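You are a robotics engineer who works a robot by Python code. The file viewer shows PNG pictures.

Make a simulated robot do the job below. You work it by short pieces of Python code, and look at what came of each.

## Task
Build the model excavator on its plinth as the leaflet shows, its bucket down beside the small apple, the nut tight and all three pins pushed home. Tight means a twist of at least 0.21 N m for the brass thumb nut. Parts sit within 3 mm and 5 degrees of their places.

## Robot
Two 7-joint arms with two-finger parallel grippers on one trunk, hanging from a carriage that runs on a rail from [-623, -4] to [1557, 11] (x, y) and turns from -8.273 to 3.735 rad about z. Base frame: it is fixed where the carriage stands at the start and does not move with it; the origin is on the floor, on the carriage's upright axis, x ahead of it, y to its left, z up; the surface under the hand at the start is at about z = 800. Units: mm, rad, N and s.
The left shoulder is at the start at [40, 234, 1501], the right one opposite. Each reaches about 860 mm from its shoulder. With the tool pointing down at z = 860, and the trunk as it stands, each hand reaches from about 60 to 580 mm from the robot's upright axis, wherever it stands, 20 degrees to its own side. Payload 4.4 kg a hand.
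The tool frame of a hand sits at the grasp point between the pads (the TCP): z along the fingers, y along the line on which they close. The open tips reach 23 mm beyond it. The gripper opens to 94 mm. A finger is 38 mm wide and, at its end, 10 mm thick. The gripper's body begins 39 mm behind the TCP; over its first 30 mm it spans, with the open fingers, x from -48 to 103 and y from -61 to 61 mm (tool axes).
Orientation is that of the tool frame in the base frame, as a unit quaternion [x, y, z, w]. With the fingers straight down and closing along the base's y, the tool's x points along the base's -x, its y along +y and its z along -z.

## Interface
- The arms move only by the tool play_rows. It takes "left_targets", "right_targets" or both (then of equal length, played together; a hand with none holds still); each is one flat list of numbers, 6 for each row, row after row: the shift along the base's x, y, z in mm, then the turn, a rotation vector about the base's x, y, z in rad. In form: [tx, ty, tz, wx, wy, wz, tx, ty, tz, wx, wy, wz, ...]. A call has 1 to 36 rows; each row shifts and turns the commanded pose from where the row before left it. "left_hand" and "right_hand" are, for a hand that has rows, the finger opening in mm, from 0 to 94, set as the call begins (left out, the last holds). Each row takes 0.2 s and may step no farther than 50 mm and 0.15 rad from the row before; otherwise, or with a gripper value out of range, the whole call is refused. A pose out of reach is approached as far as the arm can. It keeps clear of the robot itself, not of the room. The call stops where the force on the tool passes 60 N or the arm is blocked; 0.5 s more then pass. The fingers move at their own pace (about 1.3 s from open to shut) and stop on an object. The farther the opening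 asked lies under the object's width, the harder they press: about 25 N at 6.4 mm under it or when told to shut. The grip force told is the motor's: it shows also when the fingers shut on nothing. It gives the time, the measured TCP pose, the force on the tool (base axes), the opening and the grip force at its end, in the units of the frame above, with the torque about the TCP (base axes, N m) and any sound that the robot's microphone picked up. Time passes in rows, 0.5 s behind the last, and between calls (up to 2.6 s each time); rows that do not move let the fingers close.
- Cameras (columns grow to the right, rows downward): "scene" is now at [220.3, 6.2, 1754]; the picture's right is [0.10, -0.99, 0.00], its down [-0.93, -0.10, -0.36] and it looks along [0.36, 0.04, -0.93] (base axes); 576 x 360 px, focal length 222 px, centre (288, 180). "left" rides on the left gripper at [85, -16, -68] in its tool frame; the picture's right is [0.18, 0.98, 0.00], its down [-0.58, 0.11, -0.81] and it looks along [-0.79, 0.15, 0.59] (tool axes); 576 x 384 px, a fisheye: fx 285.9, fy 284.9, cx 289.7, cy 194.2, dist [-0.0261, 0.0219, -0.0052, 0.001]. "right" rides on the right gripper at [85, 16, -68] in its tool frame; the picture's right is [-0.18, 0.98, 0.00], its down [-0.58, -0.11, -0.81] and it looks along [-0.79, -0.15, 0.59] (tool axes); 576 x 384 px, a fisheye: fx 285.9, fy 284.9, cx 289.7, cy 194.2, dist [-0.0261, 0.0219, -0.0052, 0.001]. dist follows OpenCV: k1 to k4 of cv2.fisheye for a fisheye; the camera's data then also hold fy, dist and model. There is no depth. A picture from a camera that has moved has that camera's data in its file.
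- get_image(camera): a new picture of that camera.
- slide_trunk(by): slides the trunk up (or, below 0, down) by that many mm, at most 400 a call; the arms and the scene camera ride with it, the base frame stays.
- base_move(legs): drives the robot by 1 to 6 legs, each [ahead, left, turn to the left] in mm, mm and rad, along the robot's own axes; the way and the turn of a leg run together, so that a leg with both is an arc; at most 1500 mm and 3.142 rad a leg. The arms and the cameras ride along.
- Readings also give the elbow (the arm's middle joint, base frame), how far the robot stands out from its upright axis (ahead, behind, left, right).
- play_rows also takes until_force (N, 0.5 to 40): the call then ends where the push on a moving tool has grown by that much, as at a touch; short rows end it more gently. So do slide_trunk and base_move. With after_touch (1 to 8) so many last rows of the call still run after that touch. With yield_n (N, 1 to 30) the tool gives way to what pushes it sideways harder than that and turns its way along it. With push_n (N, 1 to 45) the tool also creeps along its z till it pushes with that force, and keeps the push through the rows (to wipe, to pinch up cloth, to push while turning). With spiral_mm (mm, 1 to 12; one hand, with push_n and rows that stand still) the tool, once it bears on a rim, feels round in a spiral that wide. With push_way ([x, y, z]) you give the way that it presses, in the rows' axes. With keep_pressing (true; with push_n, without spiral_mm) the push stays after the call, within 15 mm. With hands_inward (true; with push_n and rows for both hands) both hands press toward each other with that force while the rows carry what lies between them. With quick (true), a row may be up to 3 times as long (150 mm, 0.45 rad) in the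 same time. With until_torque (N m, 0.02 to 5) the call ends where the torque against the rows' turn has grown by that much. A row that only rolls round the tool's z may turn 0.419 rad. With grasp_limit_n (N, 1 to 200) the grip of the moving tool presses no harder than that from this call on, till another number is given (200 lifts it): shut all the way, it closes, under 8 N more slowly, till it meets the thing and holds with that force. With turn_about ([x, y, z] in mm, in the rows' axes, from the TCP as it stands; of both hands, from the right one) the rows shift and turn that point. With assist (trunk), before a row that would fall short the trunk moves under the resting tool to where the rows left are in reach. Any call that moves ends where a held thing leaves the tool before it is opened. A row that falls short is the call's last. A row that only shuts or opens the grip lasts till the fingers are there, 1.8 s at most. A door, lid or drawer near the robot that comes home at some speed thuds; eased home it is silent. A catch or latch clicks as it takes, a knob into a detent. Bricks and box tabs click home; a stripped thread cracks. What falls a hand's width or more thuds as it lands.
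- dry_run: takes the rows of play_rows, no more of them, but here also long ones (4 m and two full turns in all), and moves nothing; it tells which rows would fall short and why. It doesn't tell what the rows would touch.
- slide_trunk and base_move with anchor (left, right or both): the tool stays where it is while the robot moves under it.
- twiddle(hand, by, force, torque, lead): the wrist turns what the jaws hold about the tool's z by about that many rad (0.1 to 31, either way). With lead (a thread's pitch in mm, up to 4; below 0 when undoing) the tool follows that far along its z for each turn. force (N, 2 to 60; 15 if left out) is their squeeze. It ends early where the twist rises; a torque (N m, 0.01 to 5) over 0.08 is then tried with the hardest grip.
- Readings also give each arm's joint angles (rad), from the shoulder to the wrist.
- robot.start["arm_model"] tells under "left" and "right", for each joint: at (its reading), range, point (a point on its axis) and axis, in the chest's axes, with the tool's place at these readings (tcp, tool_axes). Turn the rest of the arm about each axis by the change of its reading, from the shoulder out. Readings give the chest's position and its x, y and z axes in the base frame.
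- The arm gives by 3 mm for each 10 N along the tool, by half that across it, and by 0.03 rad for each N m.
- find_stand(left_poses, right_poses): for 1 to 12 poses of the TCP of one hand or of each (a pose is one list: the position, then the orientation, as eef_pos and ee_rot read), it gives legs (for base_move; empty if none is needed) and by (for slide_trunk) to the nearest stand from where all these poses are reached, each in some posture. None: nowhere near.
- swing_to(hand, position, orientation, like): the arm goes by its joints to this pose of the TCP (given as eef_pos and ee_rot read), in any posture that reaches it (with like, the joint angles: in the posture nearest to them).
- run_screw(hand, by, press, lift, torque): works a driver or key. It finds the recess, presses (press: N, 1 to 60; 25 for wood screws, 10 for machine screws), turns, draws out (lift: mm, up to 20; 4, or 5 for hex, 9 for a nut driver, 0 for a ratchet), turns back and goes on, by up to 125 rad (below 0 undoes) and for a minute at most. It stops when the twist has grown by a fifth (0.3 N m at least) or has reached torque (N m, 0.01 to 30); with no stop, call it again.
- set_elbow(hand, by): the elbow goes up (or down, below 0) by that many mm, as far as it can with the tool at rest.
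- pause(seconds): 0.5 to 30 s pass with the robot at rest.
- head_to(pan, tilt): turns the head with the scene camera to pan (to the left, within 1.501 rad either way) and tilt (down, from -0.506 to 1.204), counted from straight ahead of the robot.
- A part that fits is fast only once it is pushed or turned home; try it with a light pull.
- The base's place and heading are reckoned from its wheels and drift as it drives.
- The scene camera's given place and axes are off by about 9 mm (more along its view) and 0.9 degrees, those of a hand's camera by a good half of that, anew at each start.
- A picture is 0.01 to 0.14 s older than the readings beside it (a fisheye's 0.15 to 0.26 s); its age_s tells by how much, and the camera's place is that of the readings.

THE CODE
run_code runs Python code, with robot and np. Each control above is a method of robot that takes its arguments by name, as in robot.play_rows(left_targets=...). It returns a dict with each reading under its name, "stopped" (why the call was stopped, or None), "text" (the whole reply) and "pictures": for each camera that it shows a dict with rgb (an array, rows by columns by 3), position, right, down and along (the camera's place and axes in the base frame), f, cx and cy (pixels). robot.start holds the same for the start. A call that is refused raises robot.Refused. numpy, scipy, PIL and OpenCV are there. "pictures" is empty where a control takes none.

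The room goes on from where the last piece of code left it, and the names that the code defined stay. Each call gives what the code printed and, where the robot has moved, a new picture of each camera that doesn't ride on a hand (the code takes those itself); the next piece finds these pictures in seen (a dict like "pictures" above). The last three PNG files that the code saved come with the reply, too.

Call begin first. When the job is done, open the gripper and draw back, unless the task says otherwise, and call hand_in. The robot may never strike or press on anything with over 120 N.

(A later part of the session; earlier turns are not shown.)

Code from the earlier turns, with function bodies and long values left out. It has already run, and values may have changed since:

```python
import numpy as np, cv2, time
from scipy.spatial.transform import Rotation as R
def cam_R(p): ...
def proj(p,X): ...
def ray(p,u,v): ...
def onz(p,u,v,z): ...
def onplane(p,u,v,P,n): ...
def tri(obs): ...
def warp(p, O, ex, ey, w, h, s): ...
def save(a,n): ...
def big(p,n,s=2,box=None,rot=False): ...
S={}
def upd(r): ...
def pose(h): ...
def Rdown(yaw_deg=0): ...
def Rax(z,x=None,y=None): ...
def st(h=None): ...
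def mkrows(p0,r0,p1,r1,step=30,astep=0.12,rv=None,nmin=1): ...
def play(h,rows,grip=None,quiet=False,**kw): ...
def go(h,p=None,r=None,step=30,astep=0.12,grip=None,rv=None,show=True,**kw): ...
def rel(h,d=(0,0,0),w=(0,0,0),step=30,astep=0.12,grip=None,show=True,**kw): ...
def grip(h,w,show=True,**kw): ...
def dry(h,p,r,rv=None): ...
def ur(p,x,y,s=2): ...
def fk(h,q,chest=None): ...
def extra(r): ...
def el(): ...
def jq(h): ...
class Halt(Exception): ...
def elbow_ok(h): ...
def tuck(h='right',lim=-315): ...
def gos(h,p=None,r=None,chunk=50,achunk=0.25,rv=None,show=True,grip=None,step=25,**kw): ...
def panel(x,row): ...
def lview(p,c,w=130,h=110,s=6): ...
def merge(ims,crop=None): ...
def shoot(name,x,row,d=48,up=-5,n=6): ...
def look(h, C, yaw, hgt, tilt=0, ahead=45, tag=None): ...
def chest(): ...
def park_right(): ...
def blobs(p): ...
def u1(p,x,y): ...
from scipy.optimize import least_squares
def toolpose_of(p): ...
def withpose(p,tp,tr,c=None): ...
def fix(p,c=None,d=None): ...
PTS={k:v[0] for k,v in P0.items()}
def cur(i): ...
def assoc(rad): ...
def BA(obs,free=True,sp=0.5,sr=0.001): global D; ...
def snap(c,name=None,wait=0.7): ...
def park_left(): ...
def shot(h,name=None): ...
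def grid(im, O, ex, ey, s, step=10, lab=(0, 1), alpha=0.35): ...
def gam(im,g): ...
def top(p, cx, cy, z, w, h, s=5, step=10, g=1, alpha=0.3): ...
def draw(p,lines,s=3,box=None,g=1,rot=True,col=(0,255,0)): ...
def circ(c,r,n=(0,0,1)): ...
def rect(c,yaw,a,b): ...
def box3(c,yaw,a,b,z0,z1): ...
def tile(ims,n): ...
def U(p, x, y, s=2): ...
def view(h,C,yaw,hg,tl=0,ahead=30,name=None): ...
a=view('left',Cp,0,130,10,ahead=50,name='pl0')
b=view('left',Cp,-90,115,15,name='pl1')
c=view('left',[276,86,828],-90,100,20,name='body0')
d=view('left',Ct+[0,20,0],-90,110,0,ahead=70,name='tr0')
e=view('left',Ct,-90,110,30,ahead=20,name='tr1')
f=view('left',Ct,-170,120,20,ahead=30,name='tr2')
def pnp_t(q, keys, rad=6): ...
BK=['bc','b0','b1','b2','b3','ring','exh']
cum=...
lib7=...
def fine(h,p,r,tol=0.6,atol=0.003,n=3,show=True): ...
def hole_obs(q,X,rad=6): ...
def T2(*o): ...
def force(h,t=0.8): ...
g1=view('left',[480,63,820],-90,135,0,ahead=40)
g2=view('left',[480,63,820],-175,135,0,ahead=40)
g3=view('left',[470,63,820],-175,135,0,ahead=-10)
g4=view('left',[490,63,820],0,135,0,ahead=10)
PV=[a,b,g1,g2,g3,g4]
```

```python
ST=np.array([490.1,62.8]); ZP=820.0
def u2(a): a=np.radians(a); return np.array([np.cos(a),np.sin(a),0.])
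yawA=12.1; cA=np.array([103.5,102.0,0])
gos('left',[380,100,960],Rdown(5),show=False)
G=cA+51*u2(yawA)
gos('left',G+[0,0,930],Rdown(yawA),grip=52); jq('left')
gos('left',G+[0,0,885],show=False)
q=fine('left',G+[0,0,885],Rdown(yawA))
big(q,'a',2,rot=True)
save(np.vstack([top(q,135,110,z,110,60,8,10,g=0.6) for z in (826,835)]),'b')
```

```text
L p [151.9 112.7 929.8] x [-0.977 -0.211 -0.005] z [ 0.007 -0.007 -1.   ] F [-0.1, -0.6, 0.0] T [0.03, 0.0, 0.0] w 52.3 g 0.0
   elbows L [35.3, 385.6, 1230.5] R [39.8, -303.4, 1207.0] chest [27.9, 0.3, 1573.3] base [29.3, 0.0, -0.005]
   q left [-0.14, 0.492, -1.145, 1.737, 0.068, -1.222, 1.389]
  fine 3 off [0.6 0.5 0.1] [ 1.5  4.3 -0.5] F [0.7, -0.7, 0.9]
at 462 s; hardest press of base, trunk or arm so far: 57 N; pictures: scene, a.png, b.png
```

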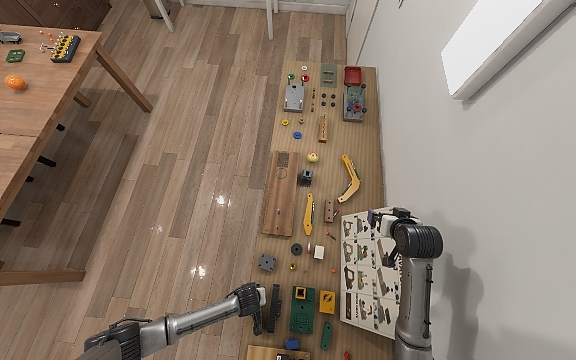

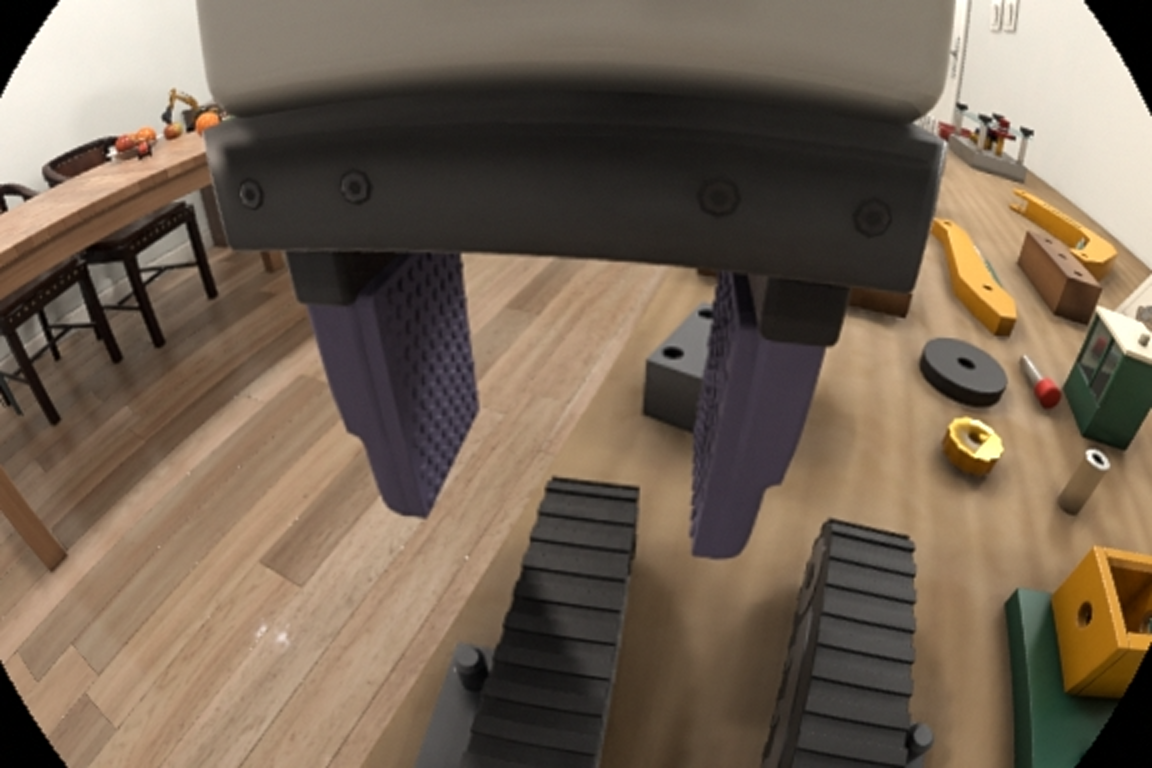

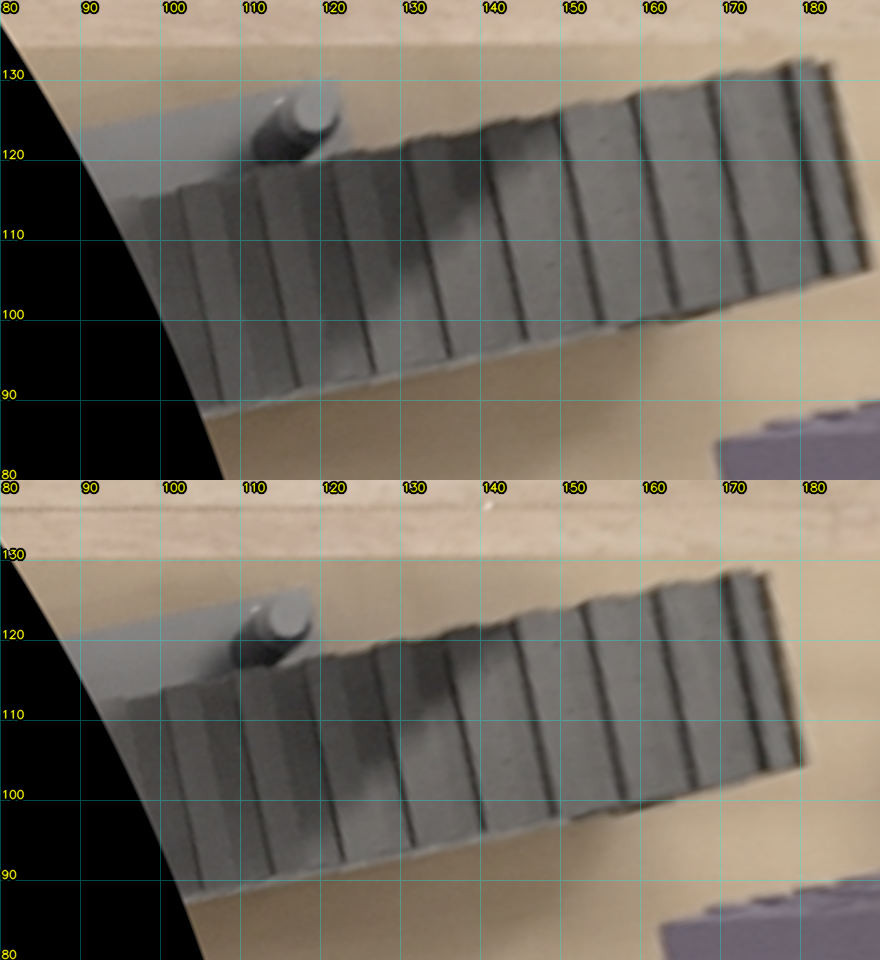

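```python
G=np.array([153.4,111.4,841])
go('left',G,Rdown(12.0),step=10,show=False,until_force=6)
q0=fine('left',G,Rdown(12.0))
F0,T0=force('left')
grip('left',0,grasp_limit_n=40)
q1=shot('left'); F1,T1=force('left'); print(F0,F1,T1)
rel('left',[0,0,15],step=5)
F2,T2_=force('left'); print(F2,T2_)
q2=shot('left')
lib8=r'''
def intool(q):
    return withpose(q,np.zeros(3),R.identity())
def tview(q,z,x0=-40,x1=60,y0=-40,y1=40,s=8,step=10,g=1,alpha=0.3):
    # plane z of the tool frame; -x to the right (ahead), +y up : as seen from above at yaw 0
    t=intool(q); im=warp(t,[x1,y1,z],[-1,0,0],[0,-1,0],x1-x0,y1-y0,s)
    return grid(gam(im,g),(x1,y1),-1,-1,s,step,alpha=alpha)
'''
open('/workdir/lib6.py','a').write(lib8); exec(lib8)
big(q2,'a',2,rot=True)
save(tile([tview(q,14,10,70,-20,35,8,5,0.6) for q in (q0,q1,q2)],3),'b')
```

```text
fine 3 off [ 0.1 -0.1  0.1] [ 1.3  4.1 -8. ] F [0.0, 0.7, -0.1]
L p [151.7 111.6 840.8] x [-0.98  -0.201 -0.004] z [ 0.004  0.    -1.   ] F [-0.4, 0.6, -0.8] T [-0.02, -0.04, 0.01] w 25.7 g 25.2
[-0.2  0.   0.5] [ 0.5 -0.8 -1.2] [ 0.03 -0.04 -0.02]
L p [153.5 109.9 856.6] x [-0.98  -0.201 -0.004] z [ 0.004  0.002 -1.   ] F [-0.1, -0.6, -1.7] T [-0.02, -0.06, -0.04] w 25.7 g 24.6
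[ 0.1 -0.2 -0.9] [-0.02 -0.08 -0.01]
at 475 s; hardest press of base, trunk or arm so far: 57 N; pictures: scene, a.png, b.png
```

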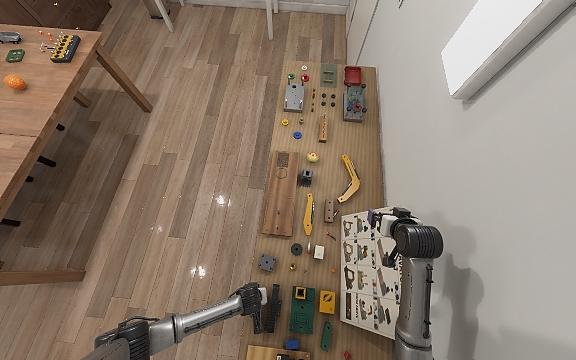

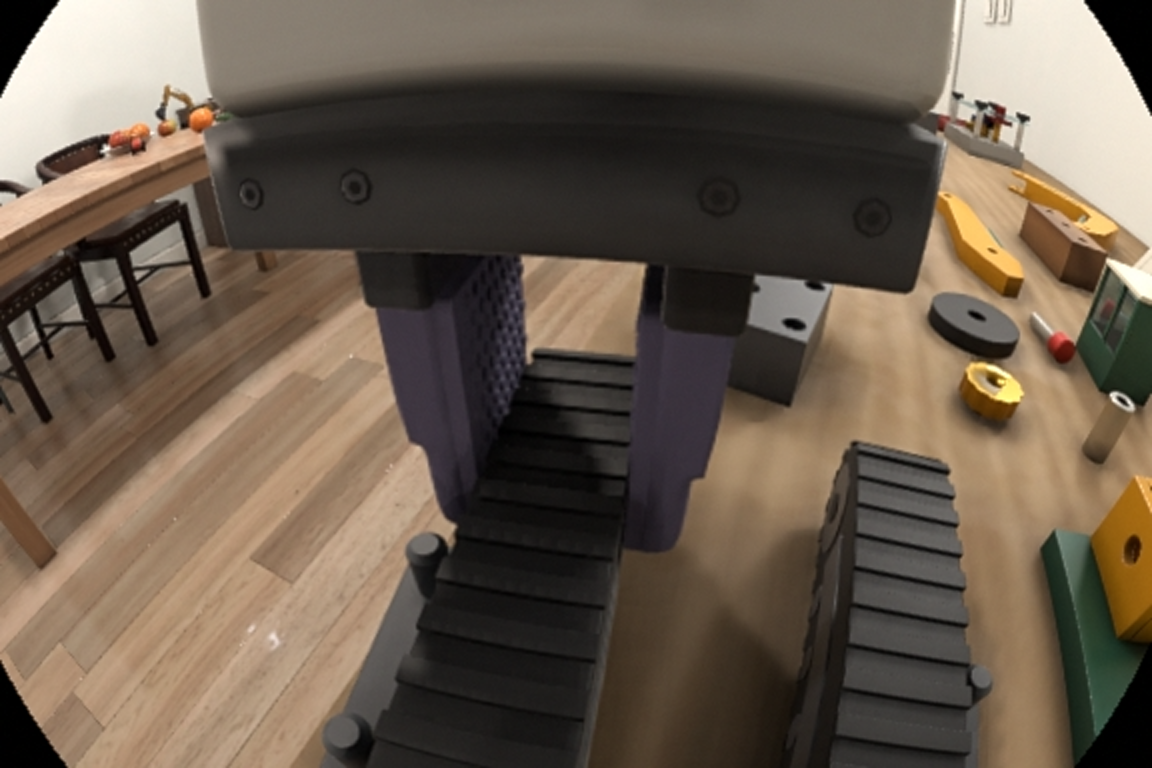

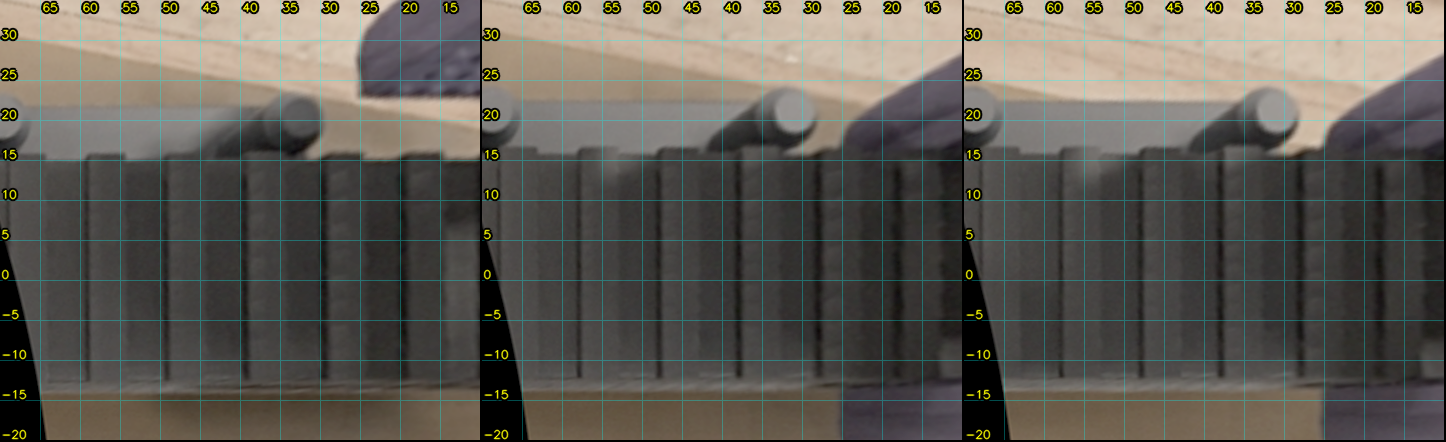

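```python
gos('left',[170,105,945],show=False)
gos('left',[400,18,945],Rdown(0.1),show=False)
gos('left',[540.2,18.4,945],show=False)
gos('left',[540.2,18.4,872],show=False,step=12,until_force=5)
q=fine('left',[540.2,18.4,872],Rdown(0.1)); jq('left')
big(q,'a',2,rot=True)
save(np.vstack([top(q,520,40,z,130,90,7,10,g=0.7) for z in (820,825)]),'b')
```

```text
> None | left hand out of reach, approached as far as the arm can: row 2 (row 2: the arm is stretched; short by 8.0 mm and 0.0 rad)
L p [539.   18.8 935.9] x [-1.     0.002  0.004] z [-0.004  0.002 -1.   ] F [0.6, -0.4, -1.3] T [-0.03, -0.04, -0.01] w 25.7 g 25.2
   elbows L [322.4, 117.2, 1322.7] R [39.3, -308.6, 1204.1] chest [28.4, 0.9, 1571.6] base [29.3, 0.1, -0.005]
   q left [0.737, -0.255, -0.916, 0.154, 0.565, -0.901, 0.49]
Traceback (most recent call last):
  File "code34", line 5, in <module>
    gos('left',[540.2,18.4,872],show=False,step=12,until_force=5)
    ~~~^^^^^^^^^^^^^^^^^^^^^^^^^^^^^^^^^^^^^^^^^^^^^^^^^^^^^^^^^^
Halt: short
at 485 s; hardest press of base, trunk or arm so far: 57 N; pictures: scene
```

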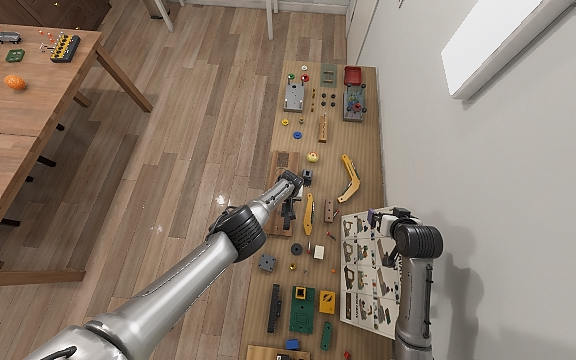

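```python
lib9=r'''
def chest(): return np.array(S['chest position'])
def drive(xb):
    r=upd(robot.base_move(legs=[[float(xb-chest()[0]),0,0]]))
    if r['stopped'] or extra(r): print(r['stopped'],extra(r))
    if r['stopped']: raise Halt('drive')
    el()
'''
open('/workdir/lib6.py','a').write(lib9); exec(lib9)
gos('left',[360,18,950],show=False)
r=upd(robot.set_elbow(hand='left',by=10))
drive(209)
gos('left',[540.2,18.4,930],Rdown(0.1))
q=shot('left'); jq('left')
big(q,'a',2,rot=True)
save(tile([top(q,490,63,z,40,40,10,5) for z in (820,895.5)],2),'b')
```

```text
elbows L [388.0, 291.1, 1231.1] R [215.5, -304.6, 1207.5] chest [203.2, 1.2, 1572.6] base [208.3, 0.8, -0.001]
L p [540.7  18.5 929.2] x [-1.    -0.002  0.006] z [-0.006 -0.    -1.   ] F [-0.1, 0.5, -0.3] T [0.0, -0.06, 0.01] w 25.7 g 25.1
   elbows L [390.0, 273.6, 1227.6] R [215.5, -304.6, 1207.5] chest [203.7, 1.4, 1572.6] base [200.1, -1.8, -0.002]
   q left [0.377, 0.183, -1.267, 1.244, 0.447, -1.223, 1.086]
at 492 s; hardest press of base, trunk or arm so far: 57 N; pictures: scene, a.png, b.png
```

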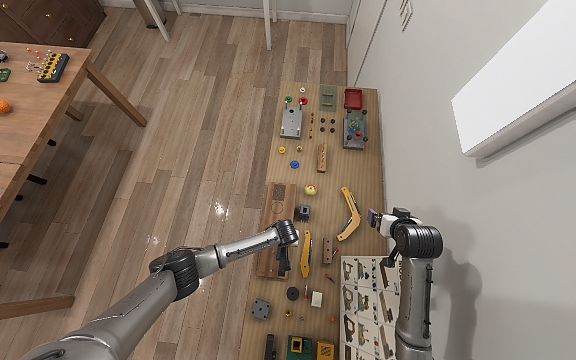

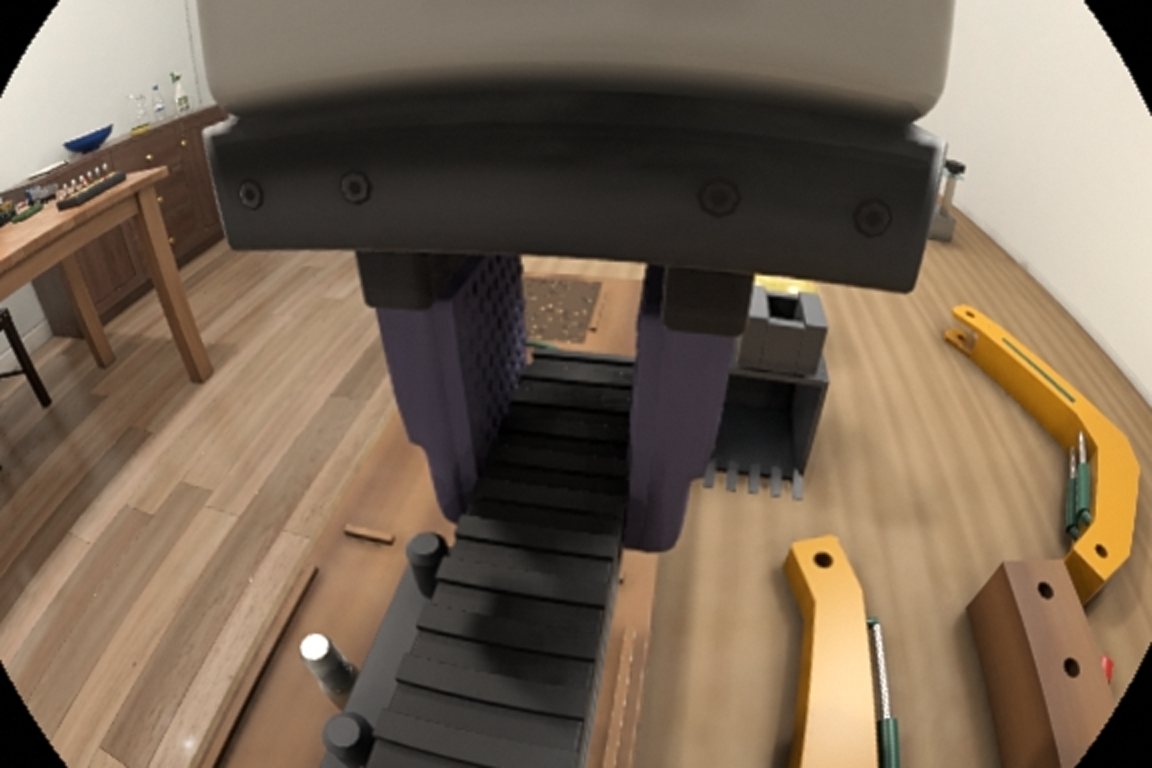

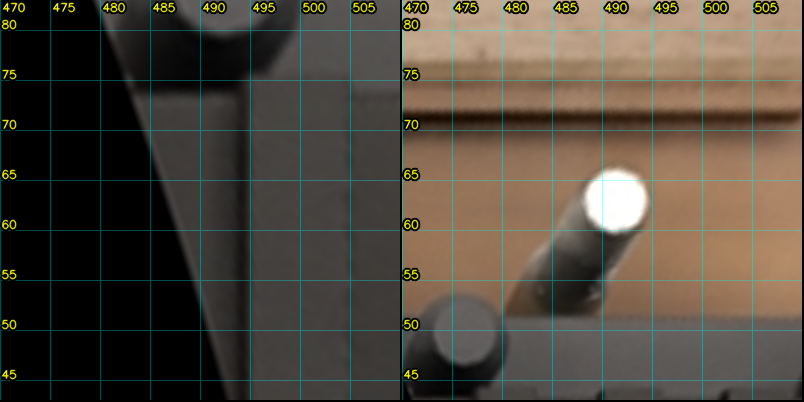

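```python
ims=[]
for z in (905,885,869):
    go('left',[541.0,18.4,z],Rdown(0.1),step=12,show=False,until_force=5)
    q=fine('left',[541.0,18.4,z],Rdown(0.1),n=2 if z<880 else 0)
    ims.append(top(q,490,63,895.5,30,30,10,5))
save(tile(ims,3),'b'); big(q,'a',2,rot=True)
save(top(q,530,30,825,110,70,8,5,g=0.7),'c')
```

```text
fine 0 off [ 0.2 -0.3 -1.1] [ 0.4 -5.4 -0. ] F [0.4, -0.2, -0.6]
  fine 0 off [0.9 0.6 1.3] [ 0.6 -4.9  1.2] F [-0.3, 0.0, -0.6]
  fine 2 off [-0.9  0.8  0.1] [-0.9 -1.5 -2.8] F [-0.4, -0.1, -1.2]
at 501 s; hardest press of base, trunk or arm so far: 57 N; pictures: scene, b.png, a.png, c.png
```

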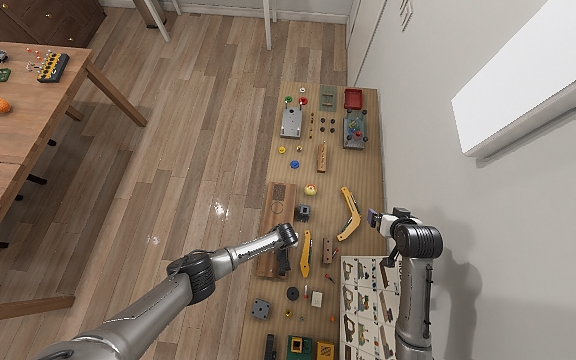

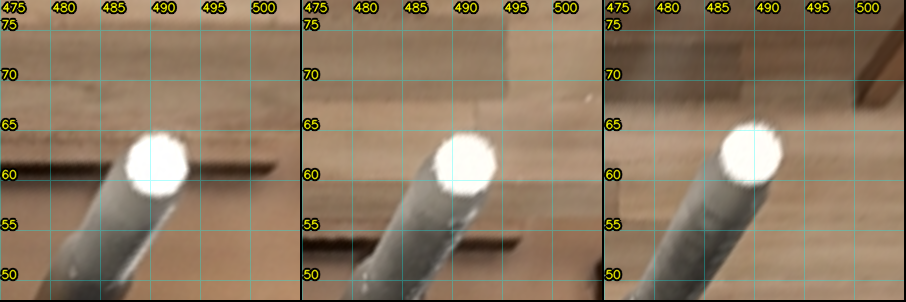

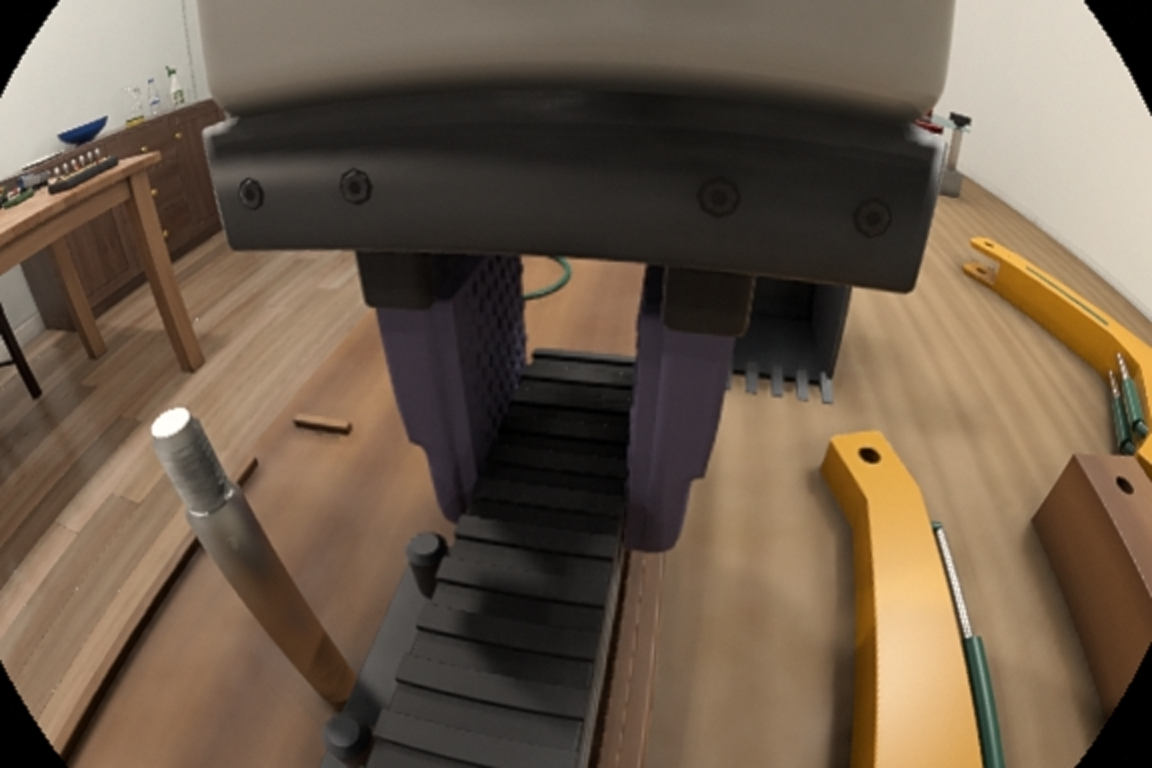

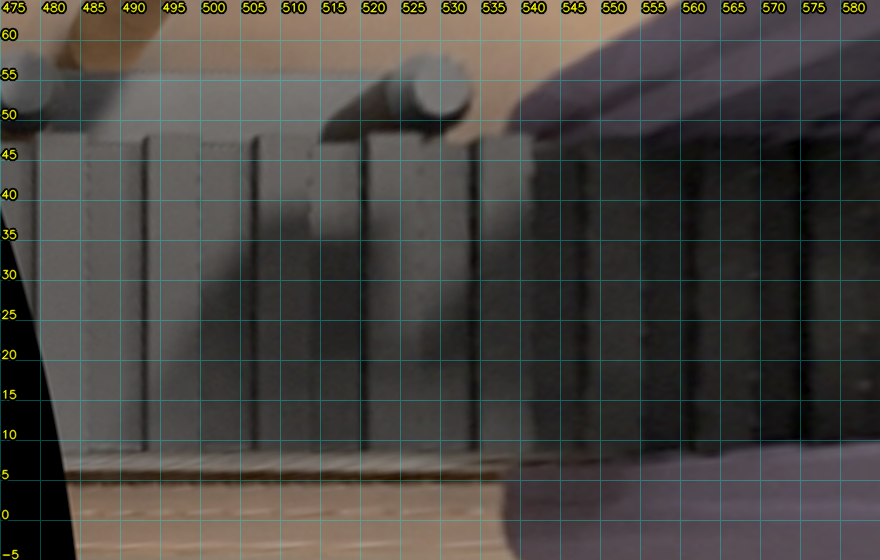

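```python
r=play('left',[[0,0,-1.5,0,0,0]]*8,until_force=3); st('left')
print(force('left'))
q=shot('left'); print(q['tp'])
save(top(q,530,30,825,110,70,8,5,g=0.7),'c')
```

```text
> stopped in row 8 (left hand): the force on the tool changed by as much as was asked; the commanded pose now lies on the row's line, as far along as the tool got | stopped in row 8 (left hand): the force on the tool changed by as much as was asked; the commanded pose now lies on the row's line, as far along as the tool got
L p [539.5  17.4 861.1] x [-1.     0.    -0.002] z [ 0.002  0.    -1.   ] F [-0.3, 0.1, 0.8] T [0.02, -0.08, 0.01] w 25.7 g 24.3
(array([ 1. , -0.3,  0.6]), array([ 0.02, -0.09, -0.02]))
[540.896  18.221 861.056]
at 504 s; hardest press of base, trunk or arm so far: 57 N; pictures: scene, c.png
```

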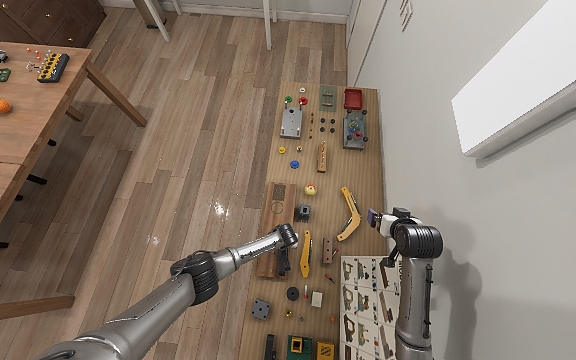

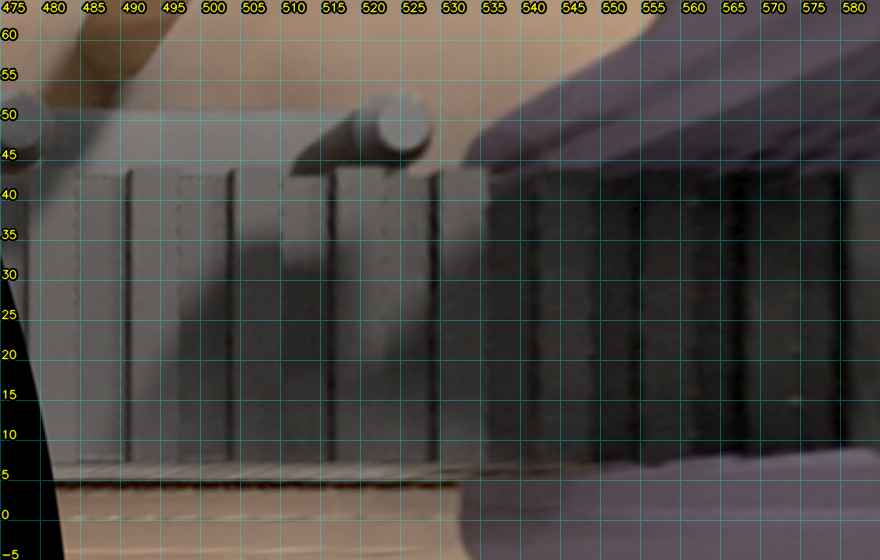

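```python
rel('left',[0,-0.7,0]); 
grip('left',44)
rel('left',[0,0,85],step=15,show=False)
q=shot('left'); qa=q
gos('left',[520,80,960],show=False)
drive(29)
yawB=-0.7; cB=np.array([110.3,36.3,0]); G=cB+50*u2(yawB)
gos('left',G+[0,0,940],Rdown(yawB),grip=52,show=False)
gos('left',G+[0,0,880],show=False)
q=fine('left',G+[0,0,880],Rdown(yawB),n=1); jq('left')
save(top(qa,490,50,847,70,50,10,5,g=0.7),'a')
save(np.vstack([top(q,140,35,z,110,60,8,5,g=0.6) for z in (827,834.5)]),'b')
```

```text
L p [540.4  18.6 862.5] x [-1.     0.002 -0.004] z [ 0.004 -0.    -1.   ] F [0.0, 0.3, 0.5] T [0.01, -0.11, -0.02] w 25.7 g 25.1
L p [540.3  18.6 862.5] x [-1.     0.    -0.004] z [ 0.004  0.    -1.   ] F [-0.5, 0.2, -0.3] T [-0.01, 0.02, -0.01] w 43.7 g 0.0
   elbows L [193.0, 344.1, 1234.1] R [42.6, -307.2, 1205.8] chest [29.9, 0.5, 1573.4] base [34.0, 3.7, 0.0]
  fine 1 off [ 0.9 -0.5  0.7] [-1.  -2.9  2.6] F [0.5, -0.6, 0.5]
   q left [0.047, 0.284, -1.381, 1.414, 0.106, -1.145, 1.333]
at 519 s; hardest press of base, trunk or arm so far: 57 N; pictures: scene, a.png, b.png
```

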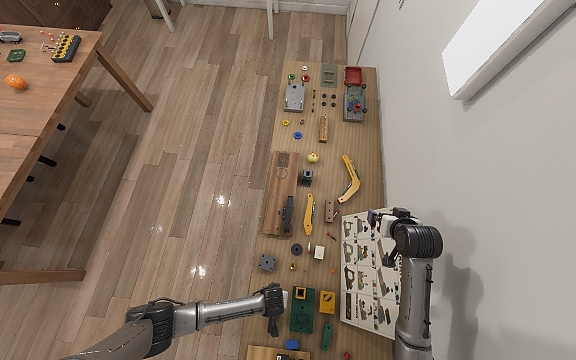

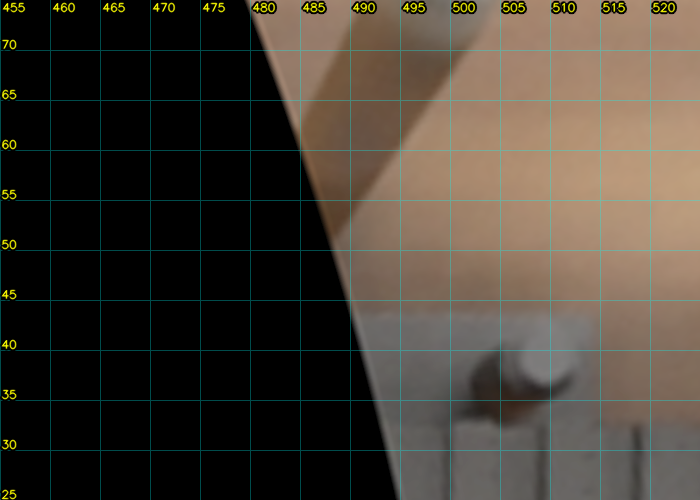

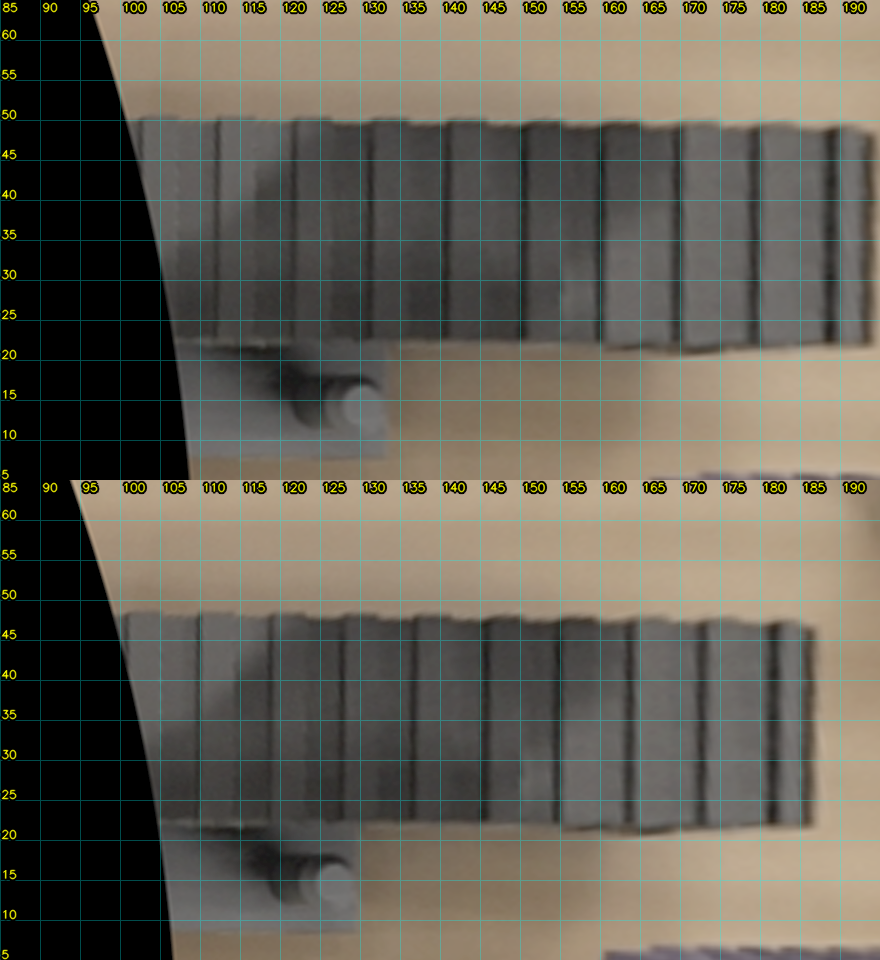

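```python
G=np.array([161.1,35.0,841])
go('left',G,Rdown(-0.8),step=10,show=False,until_force=6)
q0=fine('left',G,Rdown(-0.8),n=1)
grip('left',0); grip('left',0,show=False)
rel('left',[0,0,15],step=5)
q2=shot('left')
save(tview(q2,14,10,80,-35,20,8,5,0.6),'a')
gos('left',[165,40,945],show=False)
gos('left',[330,107,945],Rdown(0.1),show=False)
drive(205)
gos('left',[540.5,107,935],Rdown(0.1))
ims=[]
for z in (925,900,869):
    go('left',[540.5,107,z],Rdown(0.1),step=12,show=False,until_force=5)
    q=fine('left',[540.5,107,z],Rdown(0.1),n=2 if z<880 else 0)
    ims.append(top(q,490,63,895.5,30,30,10,5))
    ims.append(top(q,509,39,847,30,30,10,5,g=0.6))
save(tile(ims,6),'b')
save(top(q,530,105,825,110,70,8,5,g=0.7),'c')
```

```text
fine 1 off [ 1.1 -1.4  0. ] [ 9.6 -3.2 -5.3] F [0.7, 0.6, 0.5]
L p [161.5  33.6 841.1] x [-1.     0.02  -0.002] z [ 0.002  0.01  -1.   ] F [-1.4, 0.1, -0.1] T [0.02, 0.01, -0.04] w 25.8 g 24.8
L p [161.2  32.1 856.9] x [-1.     0.016  0.004] z [-0.004  0.008 -1.   ] F [0.4, -0.2, -0.4] T [0.04, -0.07, 0.02] w 25.8 g 25.4
   elbows L [353.6, 362.9, 1237.7] R [213.0, -305.5, 1204.3] chest [202.5, 1.7, 1570.8] base [204.2, -1.0, -0.004]
L p [538.3 107.1 935. ] x [-1.    -0.002  0.004] z [-0.004 -0.002 -1.   ] F [-0.6, -0.1, -1.5] T [0.05, -0.03, 0.02] w 25.8 g 24.8
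   elbows L [368.6, 351.9, 1237.0] R [214.9, -304.8, 1205.4] chest [202.9, 1.7, 1570.8] base [200.4, 4.6, -0.003]
  fine 0 off [1.  1.8 1. ] [-1.7  3.9  1.6] F [0.2, 0.9, -1.9]
  fine 0 off [-1.  -0.2  1.1] [-3.5 -7.2  2.6] F [0.0, -0.2, -1.2]
  fine 2 off [ 1.1  1.2 -1. ] [-2.1  4.6  2. ] F [-0.5, 0.0, -1.7]
at 544 s; hardest press of base, trunk or arm so far: 57 N; pictures: scene, a.png, b.png, c.png
```

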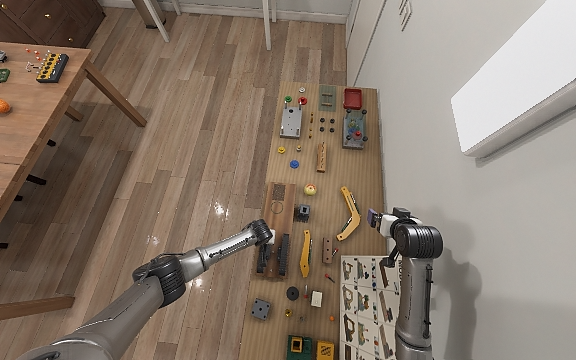

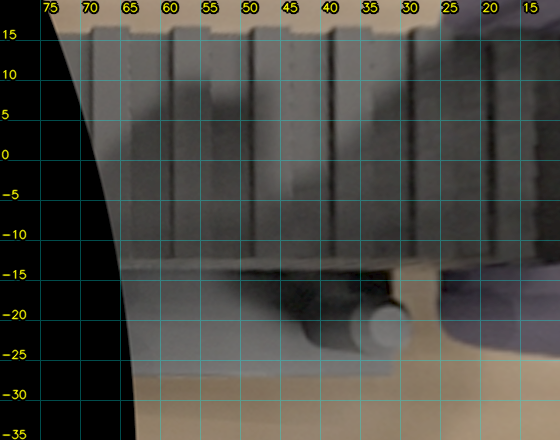

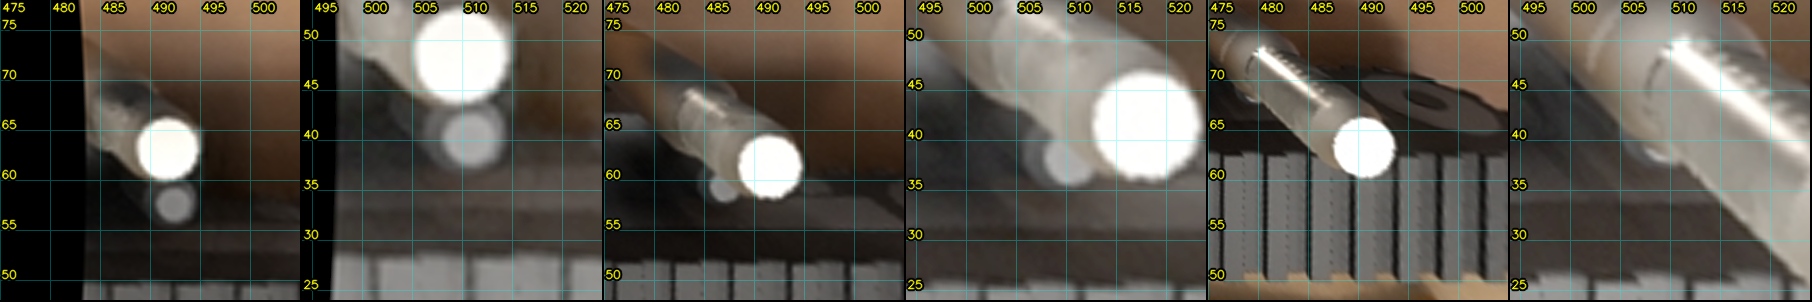

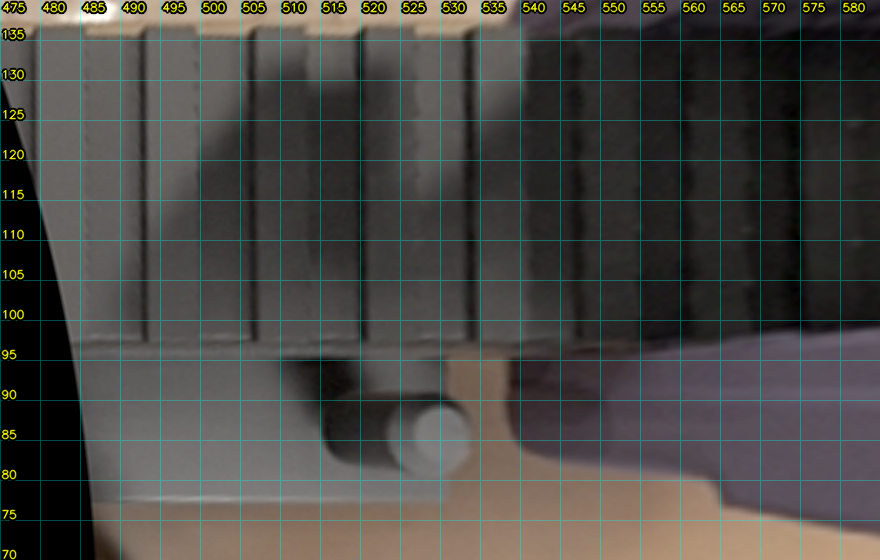

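```python
rel('left',[-0.5,-0.7,0],show=False)
r=play('left',[[0,0,-1.5,0,0,0]]*8,until_force=3,quiet=True); st('left')
print(force('left'))
q=shot('left'); print(q['tp'],(q['tr']*Rdown(0).inv()).as_rotvec()*1000)
save(top(q,490,63,895.5,30,30,10,5),'c')
```

```text
> stopped in row 7 (left hand): the force on the tool changed by as much as was asked; the commanded pose now lies on the row's line, as far along as the tool got | stopped in row 7 (left hand): the force on the tool changed by as much as was asked; the commanded pose now lies on the row's line, as far along as the tool got
L p [540.5 106.4 860.6] x [-1.    -0.004  0.002] z [-0.002 -0.002 -1.   ] F [0.4, 0.3, 0.7] T [0.01, -0.1, 0.03] w 25.8 g 24.6
(array([ 0.4,  0. , -0.1]), array([ 0.01, -0.13, -0.02]))
[539.107 107.188 861.036] [-1.905  2.665  3.415]
at 547 s; hardest press of base, trunk or arm so far: 57 N; pictures: scene, c.png
```

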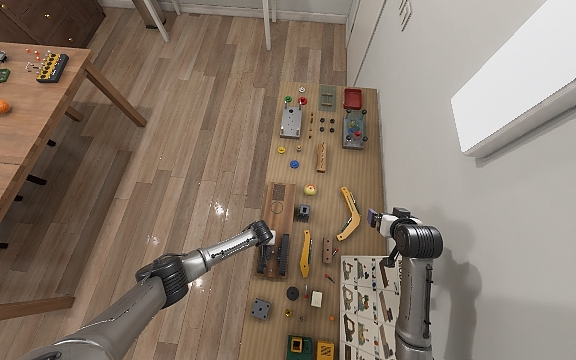

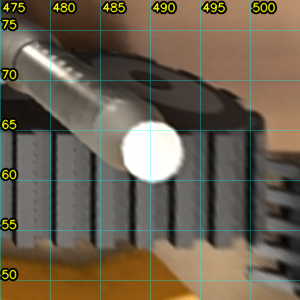

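```python
rel('left',[0.6,0.3,0],show=False)
grip('left',44)
rel('left',[0,0,85],step=15,show=False)
grip('left',94,show=False)
v1=view('left',[490,63,847],0,110,10,ahead=25)
v2=view('left',[490,63,847],-90,110,10,ahead=25)
save(tile([top(q,490,63,847,70,70,9,5,g=0.7) for q in (v1,v2)],2),'a')
save(tile([top(q,490,63,895.5,30,30,10,5) for q in (v1,v2)],2),'b')
big(v2,'c',2,rot=True)
```

```text
L p [539.5 107.1 861.4] x [-1.    -0.004  0.002] z [-0.002 -0.002 -1.   ] F [0.5, -0.4, 0.1] T [-0.01, -0.02, -0.01] w 43.4 g 0.2
at 561 s; hardest press of base, trunk or arm so far: 57 N; pictures: scene, a.png, b.png, c.png
```

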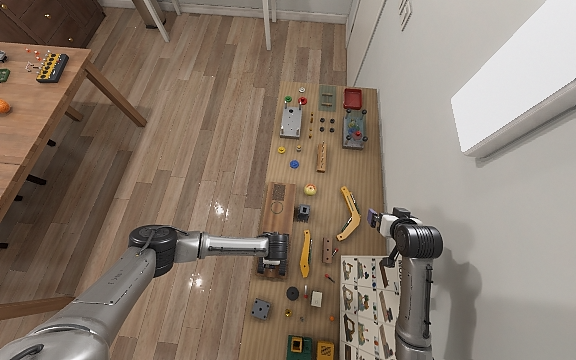

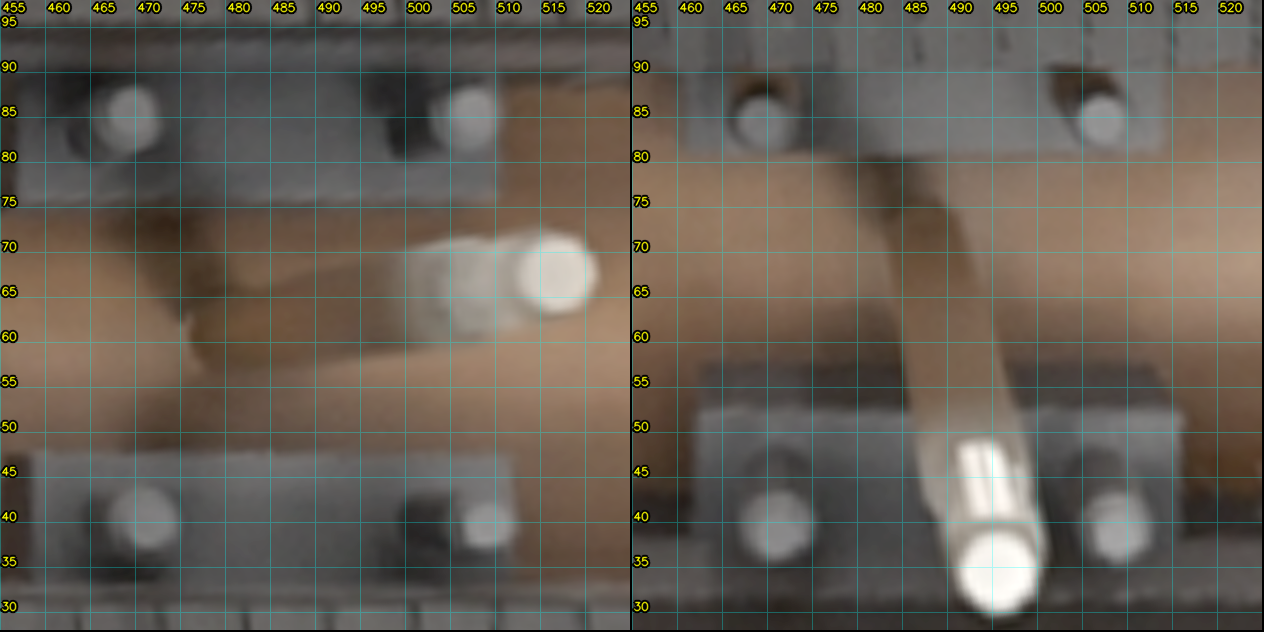

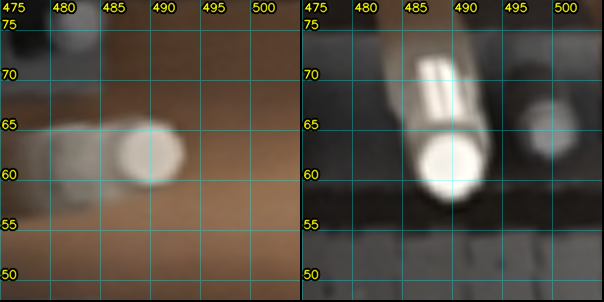

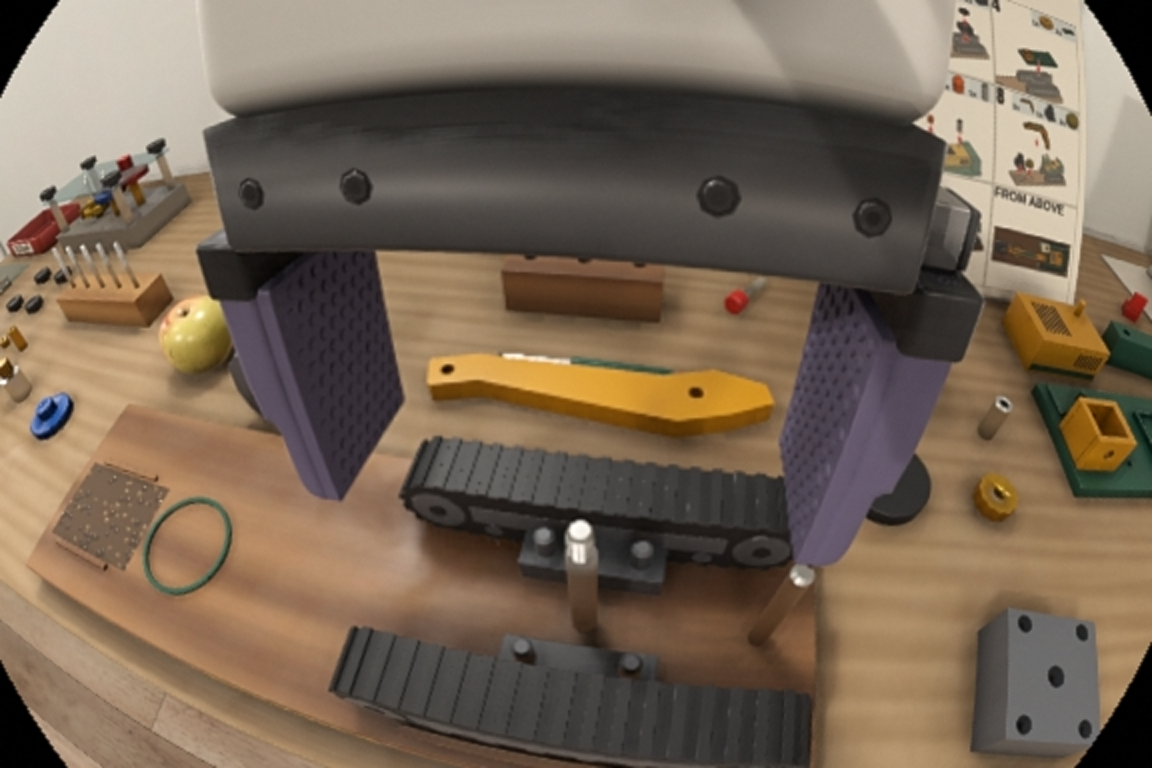

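```python
gos('left',[489,106.3,945],Rdown(0.1),grip=38,show=False)
for y,dv in [(106.4,[1.3,2.0,0]),(18.6,[0,-2.0,0])]:
    gos('left',[490,y,935],Rdown(0.1),grip=38,show=False)
    go('left',[490,y,885],Rdown(0.1),step=15,show=False,until_force=4)
    fine('left',[490,y,885],Rdown(0.1),n=2)
    rel('left',[0,0,-13],step=3,until_force=3)
    grip('left',22)
    print(force('left'))
    for i in range(3):
        rel('left',np.array(dv)/3,show=False); F,T=force('left',0.6); print(F,T)
        if abs(F[1])>3: break
    st('left')
    grip('left',38,show=False)
    rel('left',[0,0,60],step=15,show=False)
grip('left',94,show=False)
v1=view('left',[490,63,847],0,110,10,ahead=25)
save(tile([top(v1,490,63,847,70,70,9,5,g=0.7),top(v1,490,63,895.5,30,30,10,5)],2),'a')
```

```text
fine 2 off [-0.6  1.1  0.2] [-0.3 -3.4 -0.1] F [-0.1, 0.2, -1.2]
L p [489.  106.5 872.4] x [-1.    -0.002 -0.002] z [ 0.002  0.    -1.   ] F [0.1, 0.1, 0.0] T [0.0, -0.03, 0.02] w 37.7 g 0.1
L p [489.1 106.4 872.5] x [-1.     0.    -0.002] z [ 0.002  0.    -1.   ] F [0.4, -0.1, -0.5] T [0.0, 0.03, 0.01] w 25.9 g 14.8
(array([ 0.2,  1.6, -0.3]), array([ 0.02,  0.01, -0.01]))
[-0.2 -0.4 -0.2] [-0.04 -0.01  0.04]
[-1.1 -2.  -0.1] [-0.06 -0.06  0.01]
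[-1.6 -3.4  0.1] [-0.16  0.01  0.14]
L p [489.7 108.2 872. ] x [-1.    -0.006 -0.006] z [ 0.006 -0.006 -1.   ] F [-1.6, -3.4, 0.1] T [-0.16, 0.01, 0.14] w 25.8 g 14.4
  fine 2 off [-1.3 -0.9  0.2] [ 3.9 -3.8 -4.4] F [0.1, -0.8, -0.1]
L p [489.4  16.2 873. ] x [-1.     0.004 -0.002] z [ 0.002  0.004 -1.   ] F [0.0, -0.1, 0.0] T [0.0, 0.0, 0.0] w 37.6 g 0.0
L p [489.6  16.4 873. ] x [-1.     0.004 -0.004] z [ 0.004  0.004 -1.   ] F [-0.6, 0.2, 0.0] T [0.01, 0.01, -0.02] w 26.1 g 15.2
(array([-0.4, -0.2, -0.8]), array([-0.02, -0.03,  0.02]))
[-0.1  1.4  0.5] [ 0.01 -0.01  0.03]
[0.2 1.3 0.6] [0.05 0.01 0.01]
[-0.9  3.2  0.7] [ 0.13 -0.03  0.12]
L p [489.8  15.6 873.6] x [-1.    -0.002 -0.006] z [ 0.006  0.012 -1.   ] F [-0.9, 3.2, 0.7] T [0.13, -0.03, 0.12] w 26.0 g 14.7
at 601 s; hardest press of base, trunk or arm so far: 57 N; pictures: scene, a.png
```

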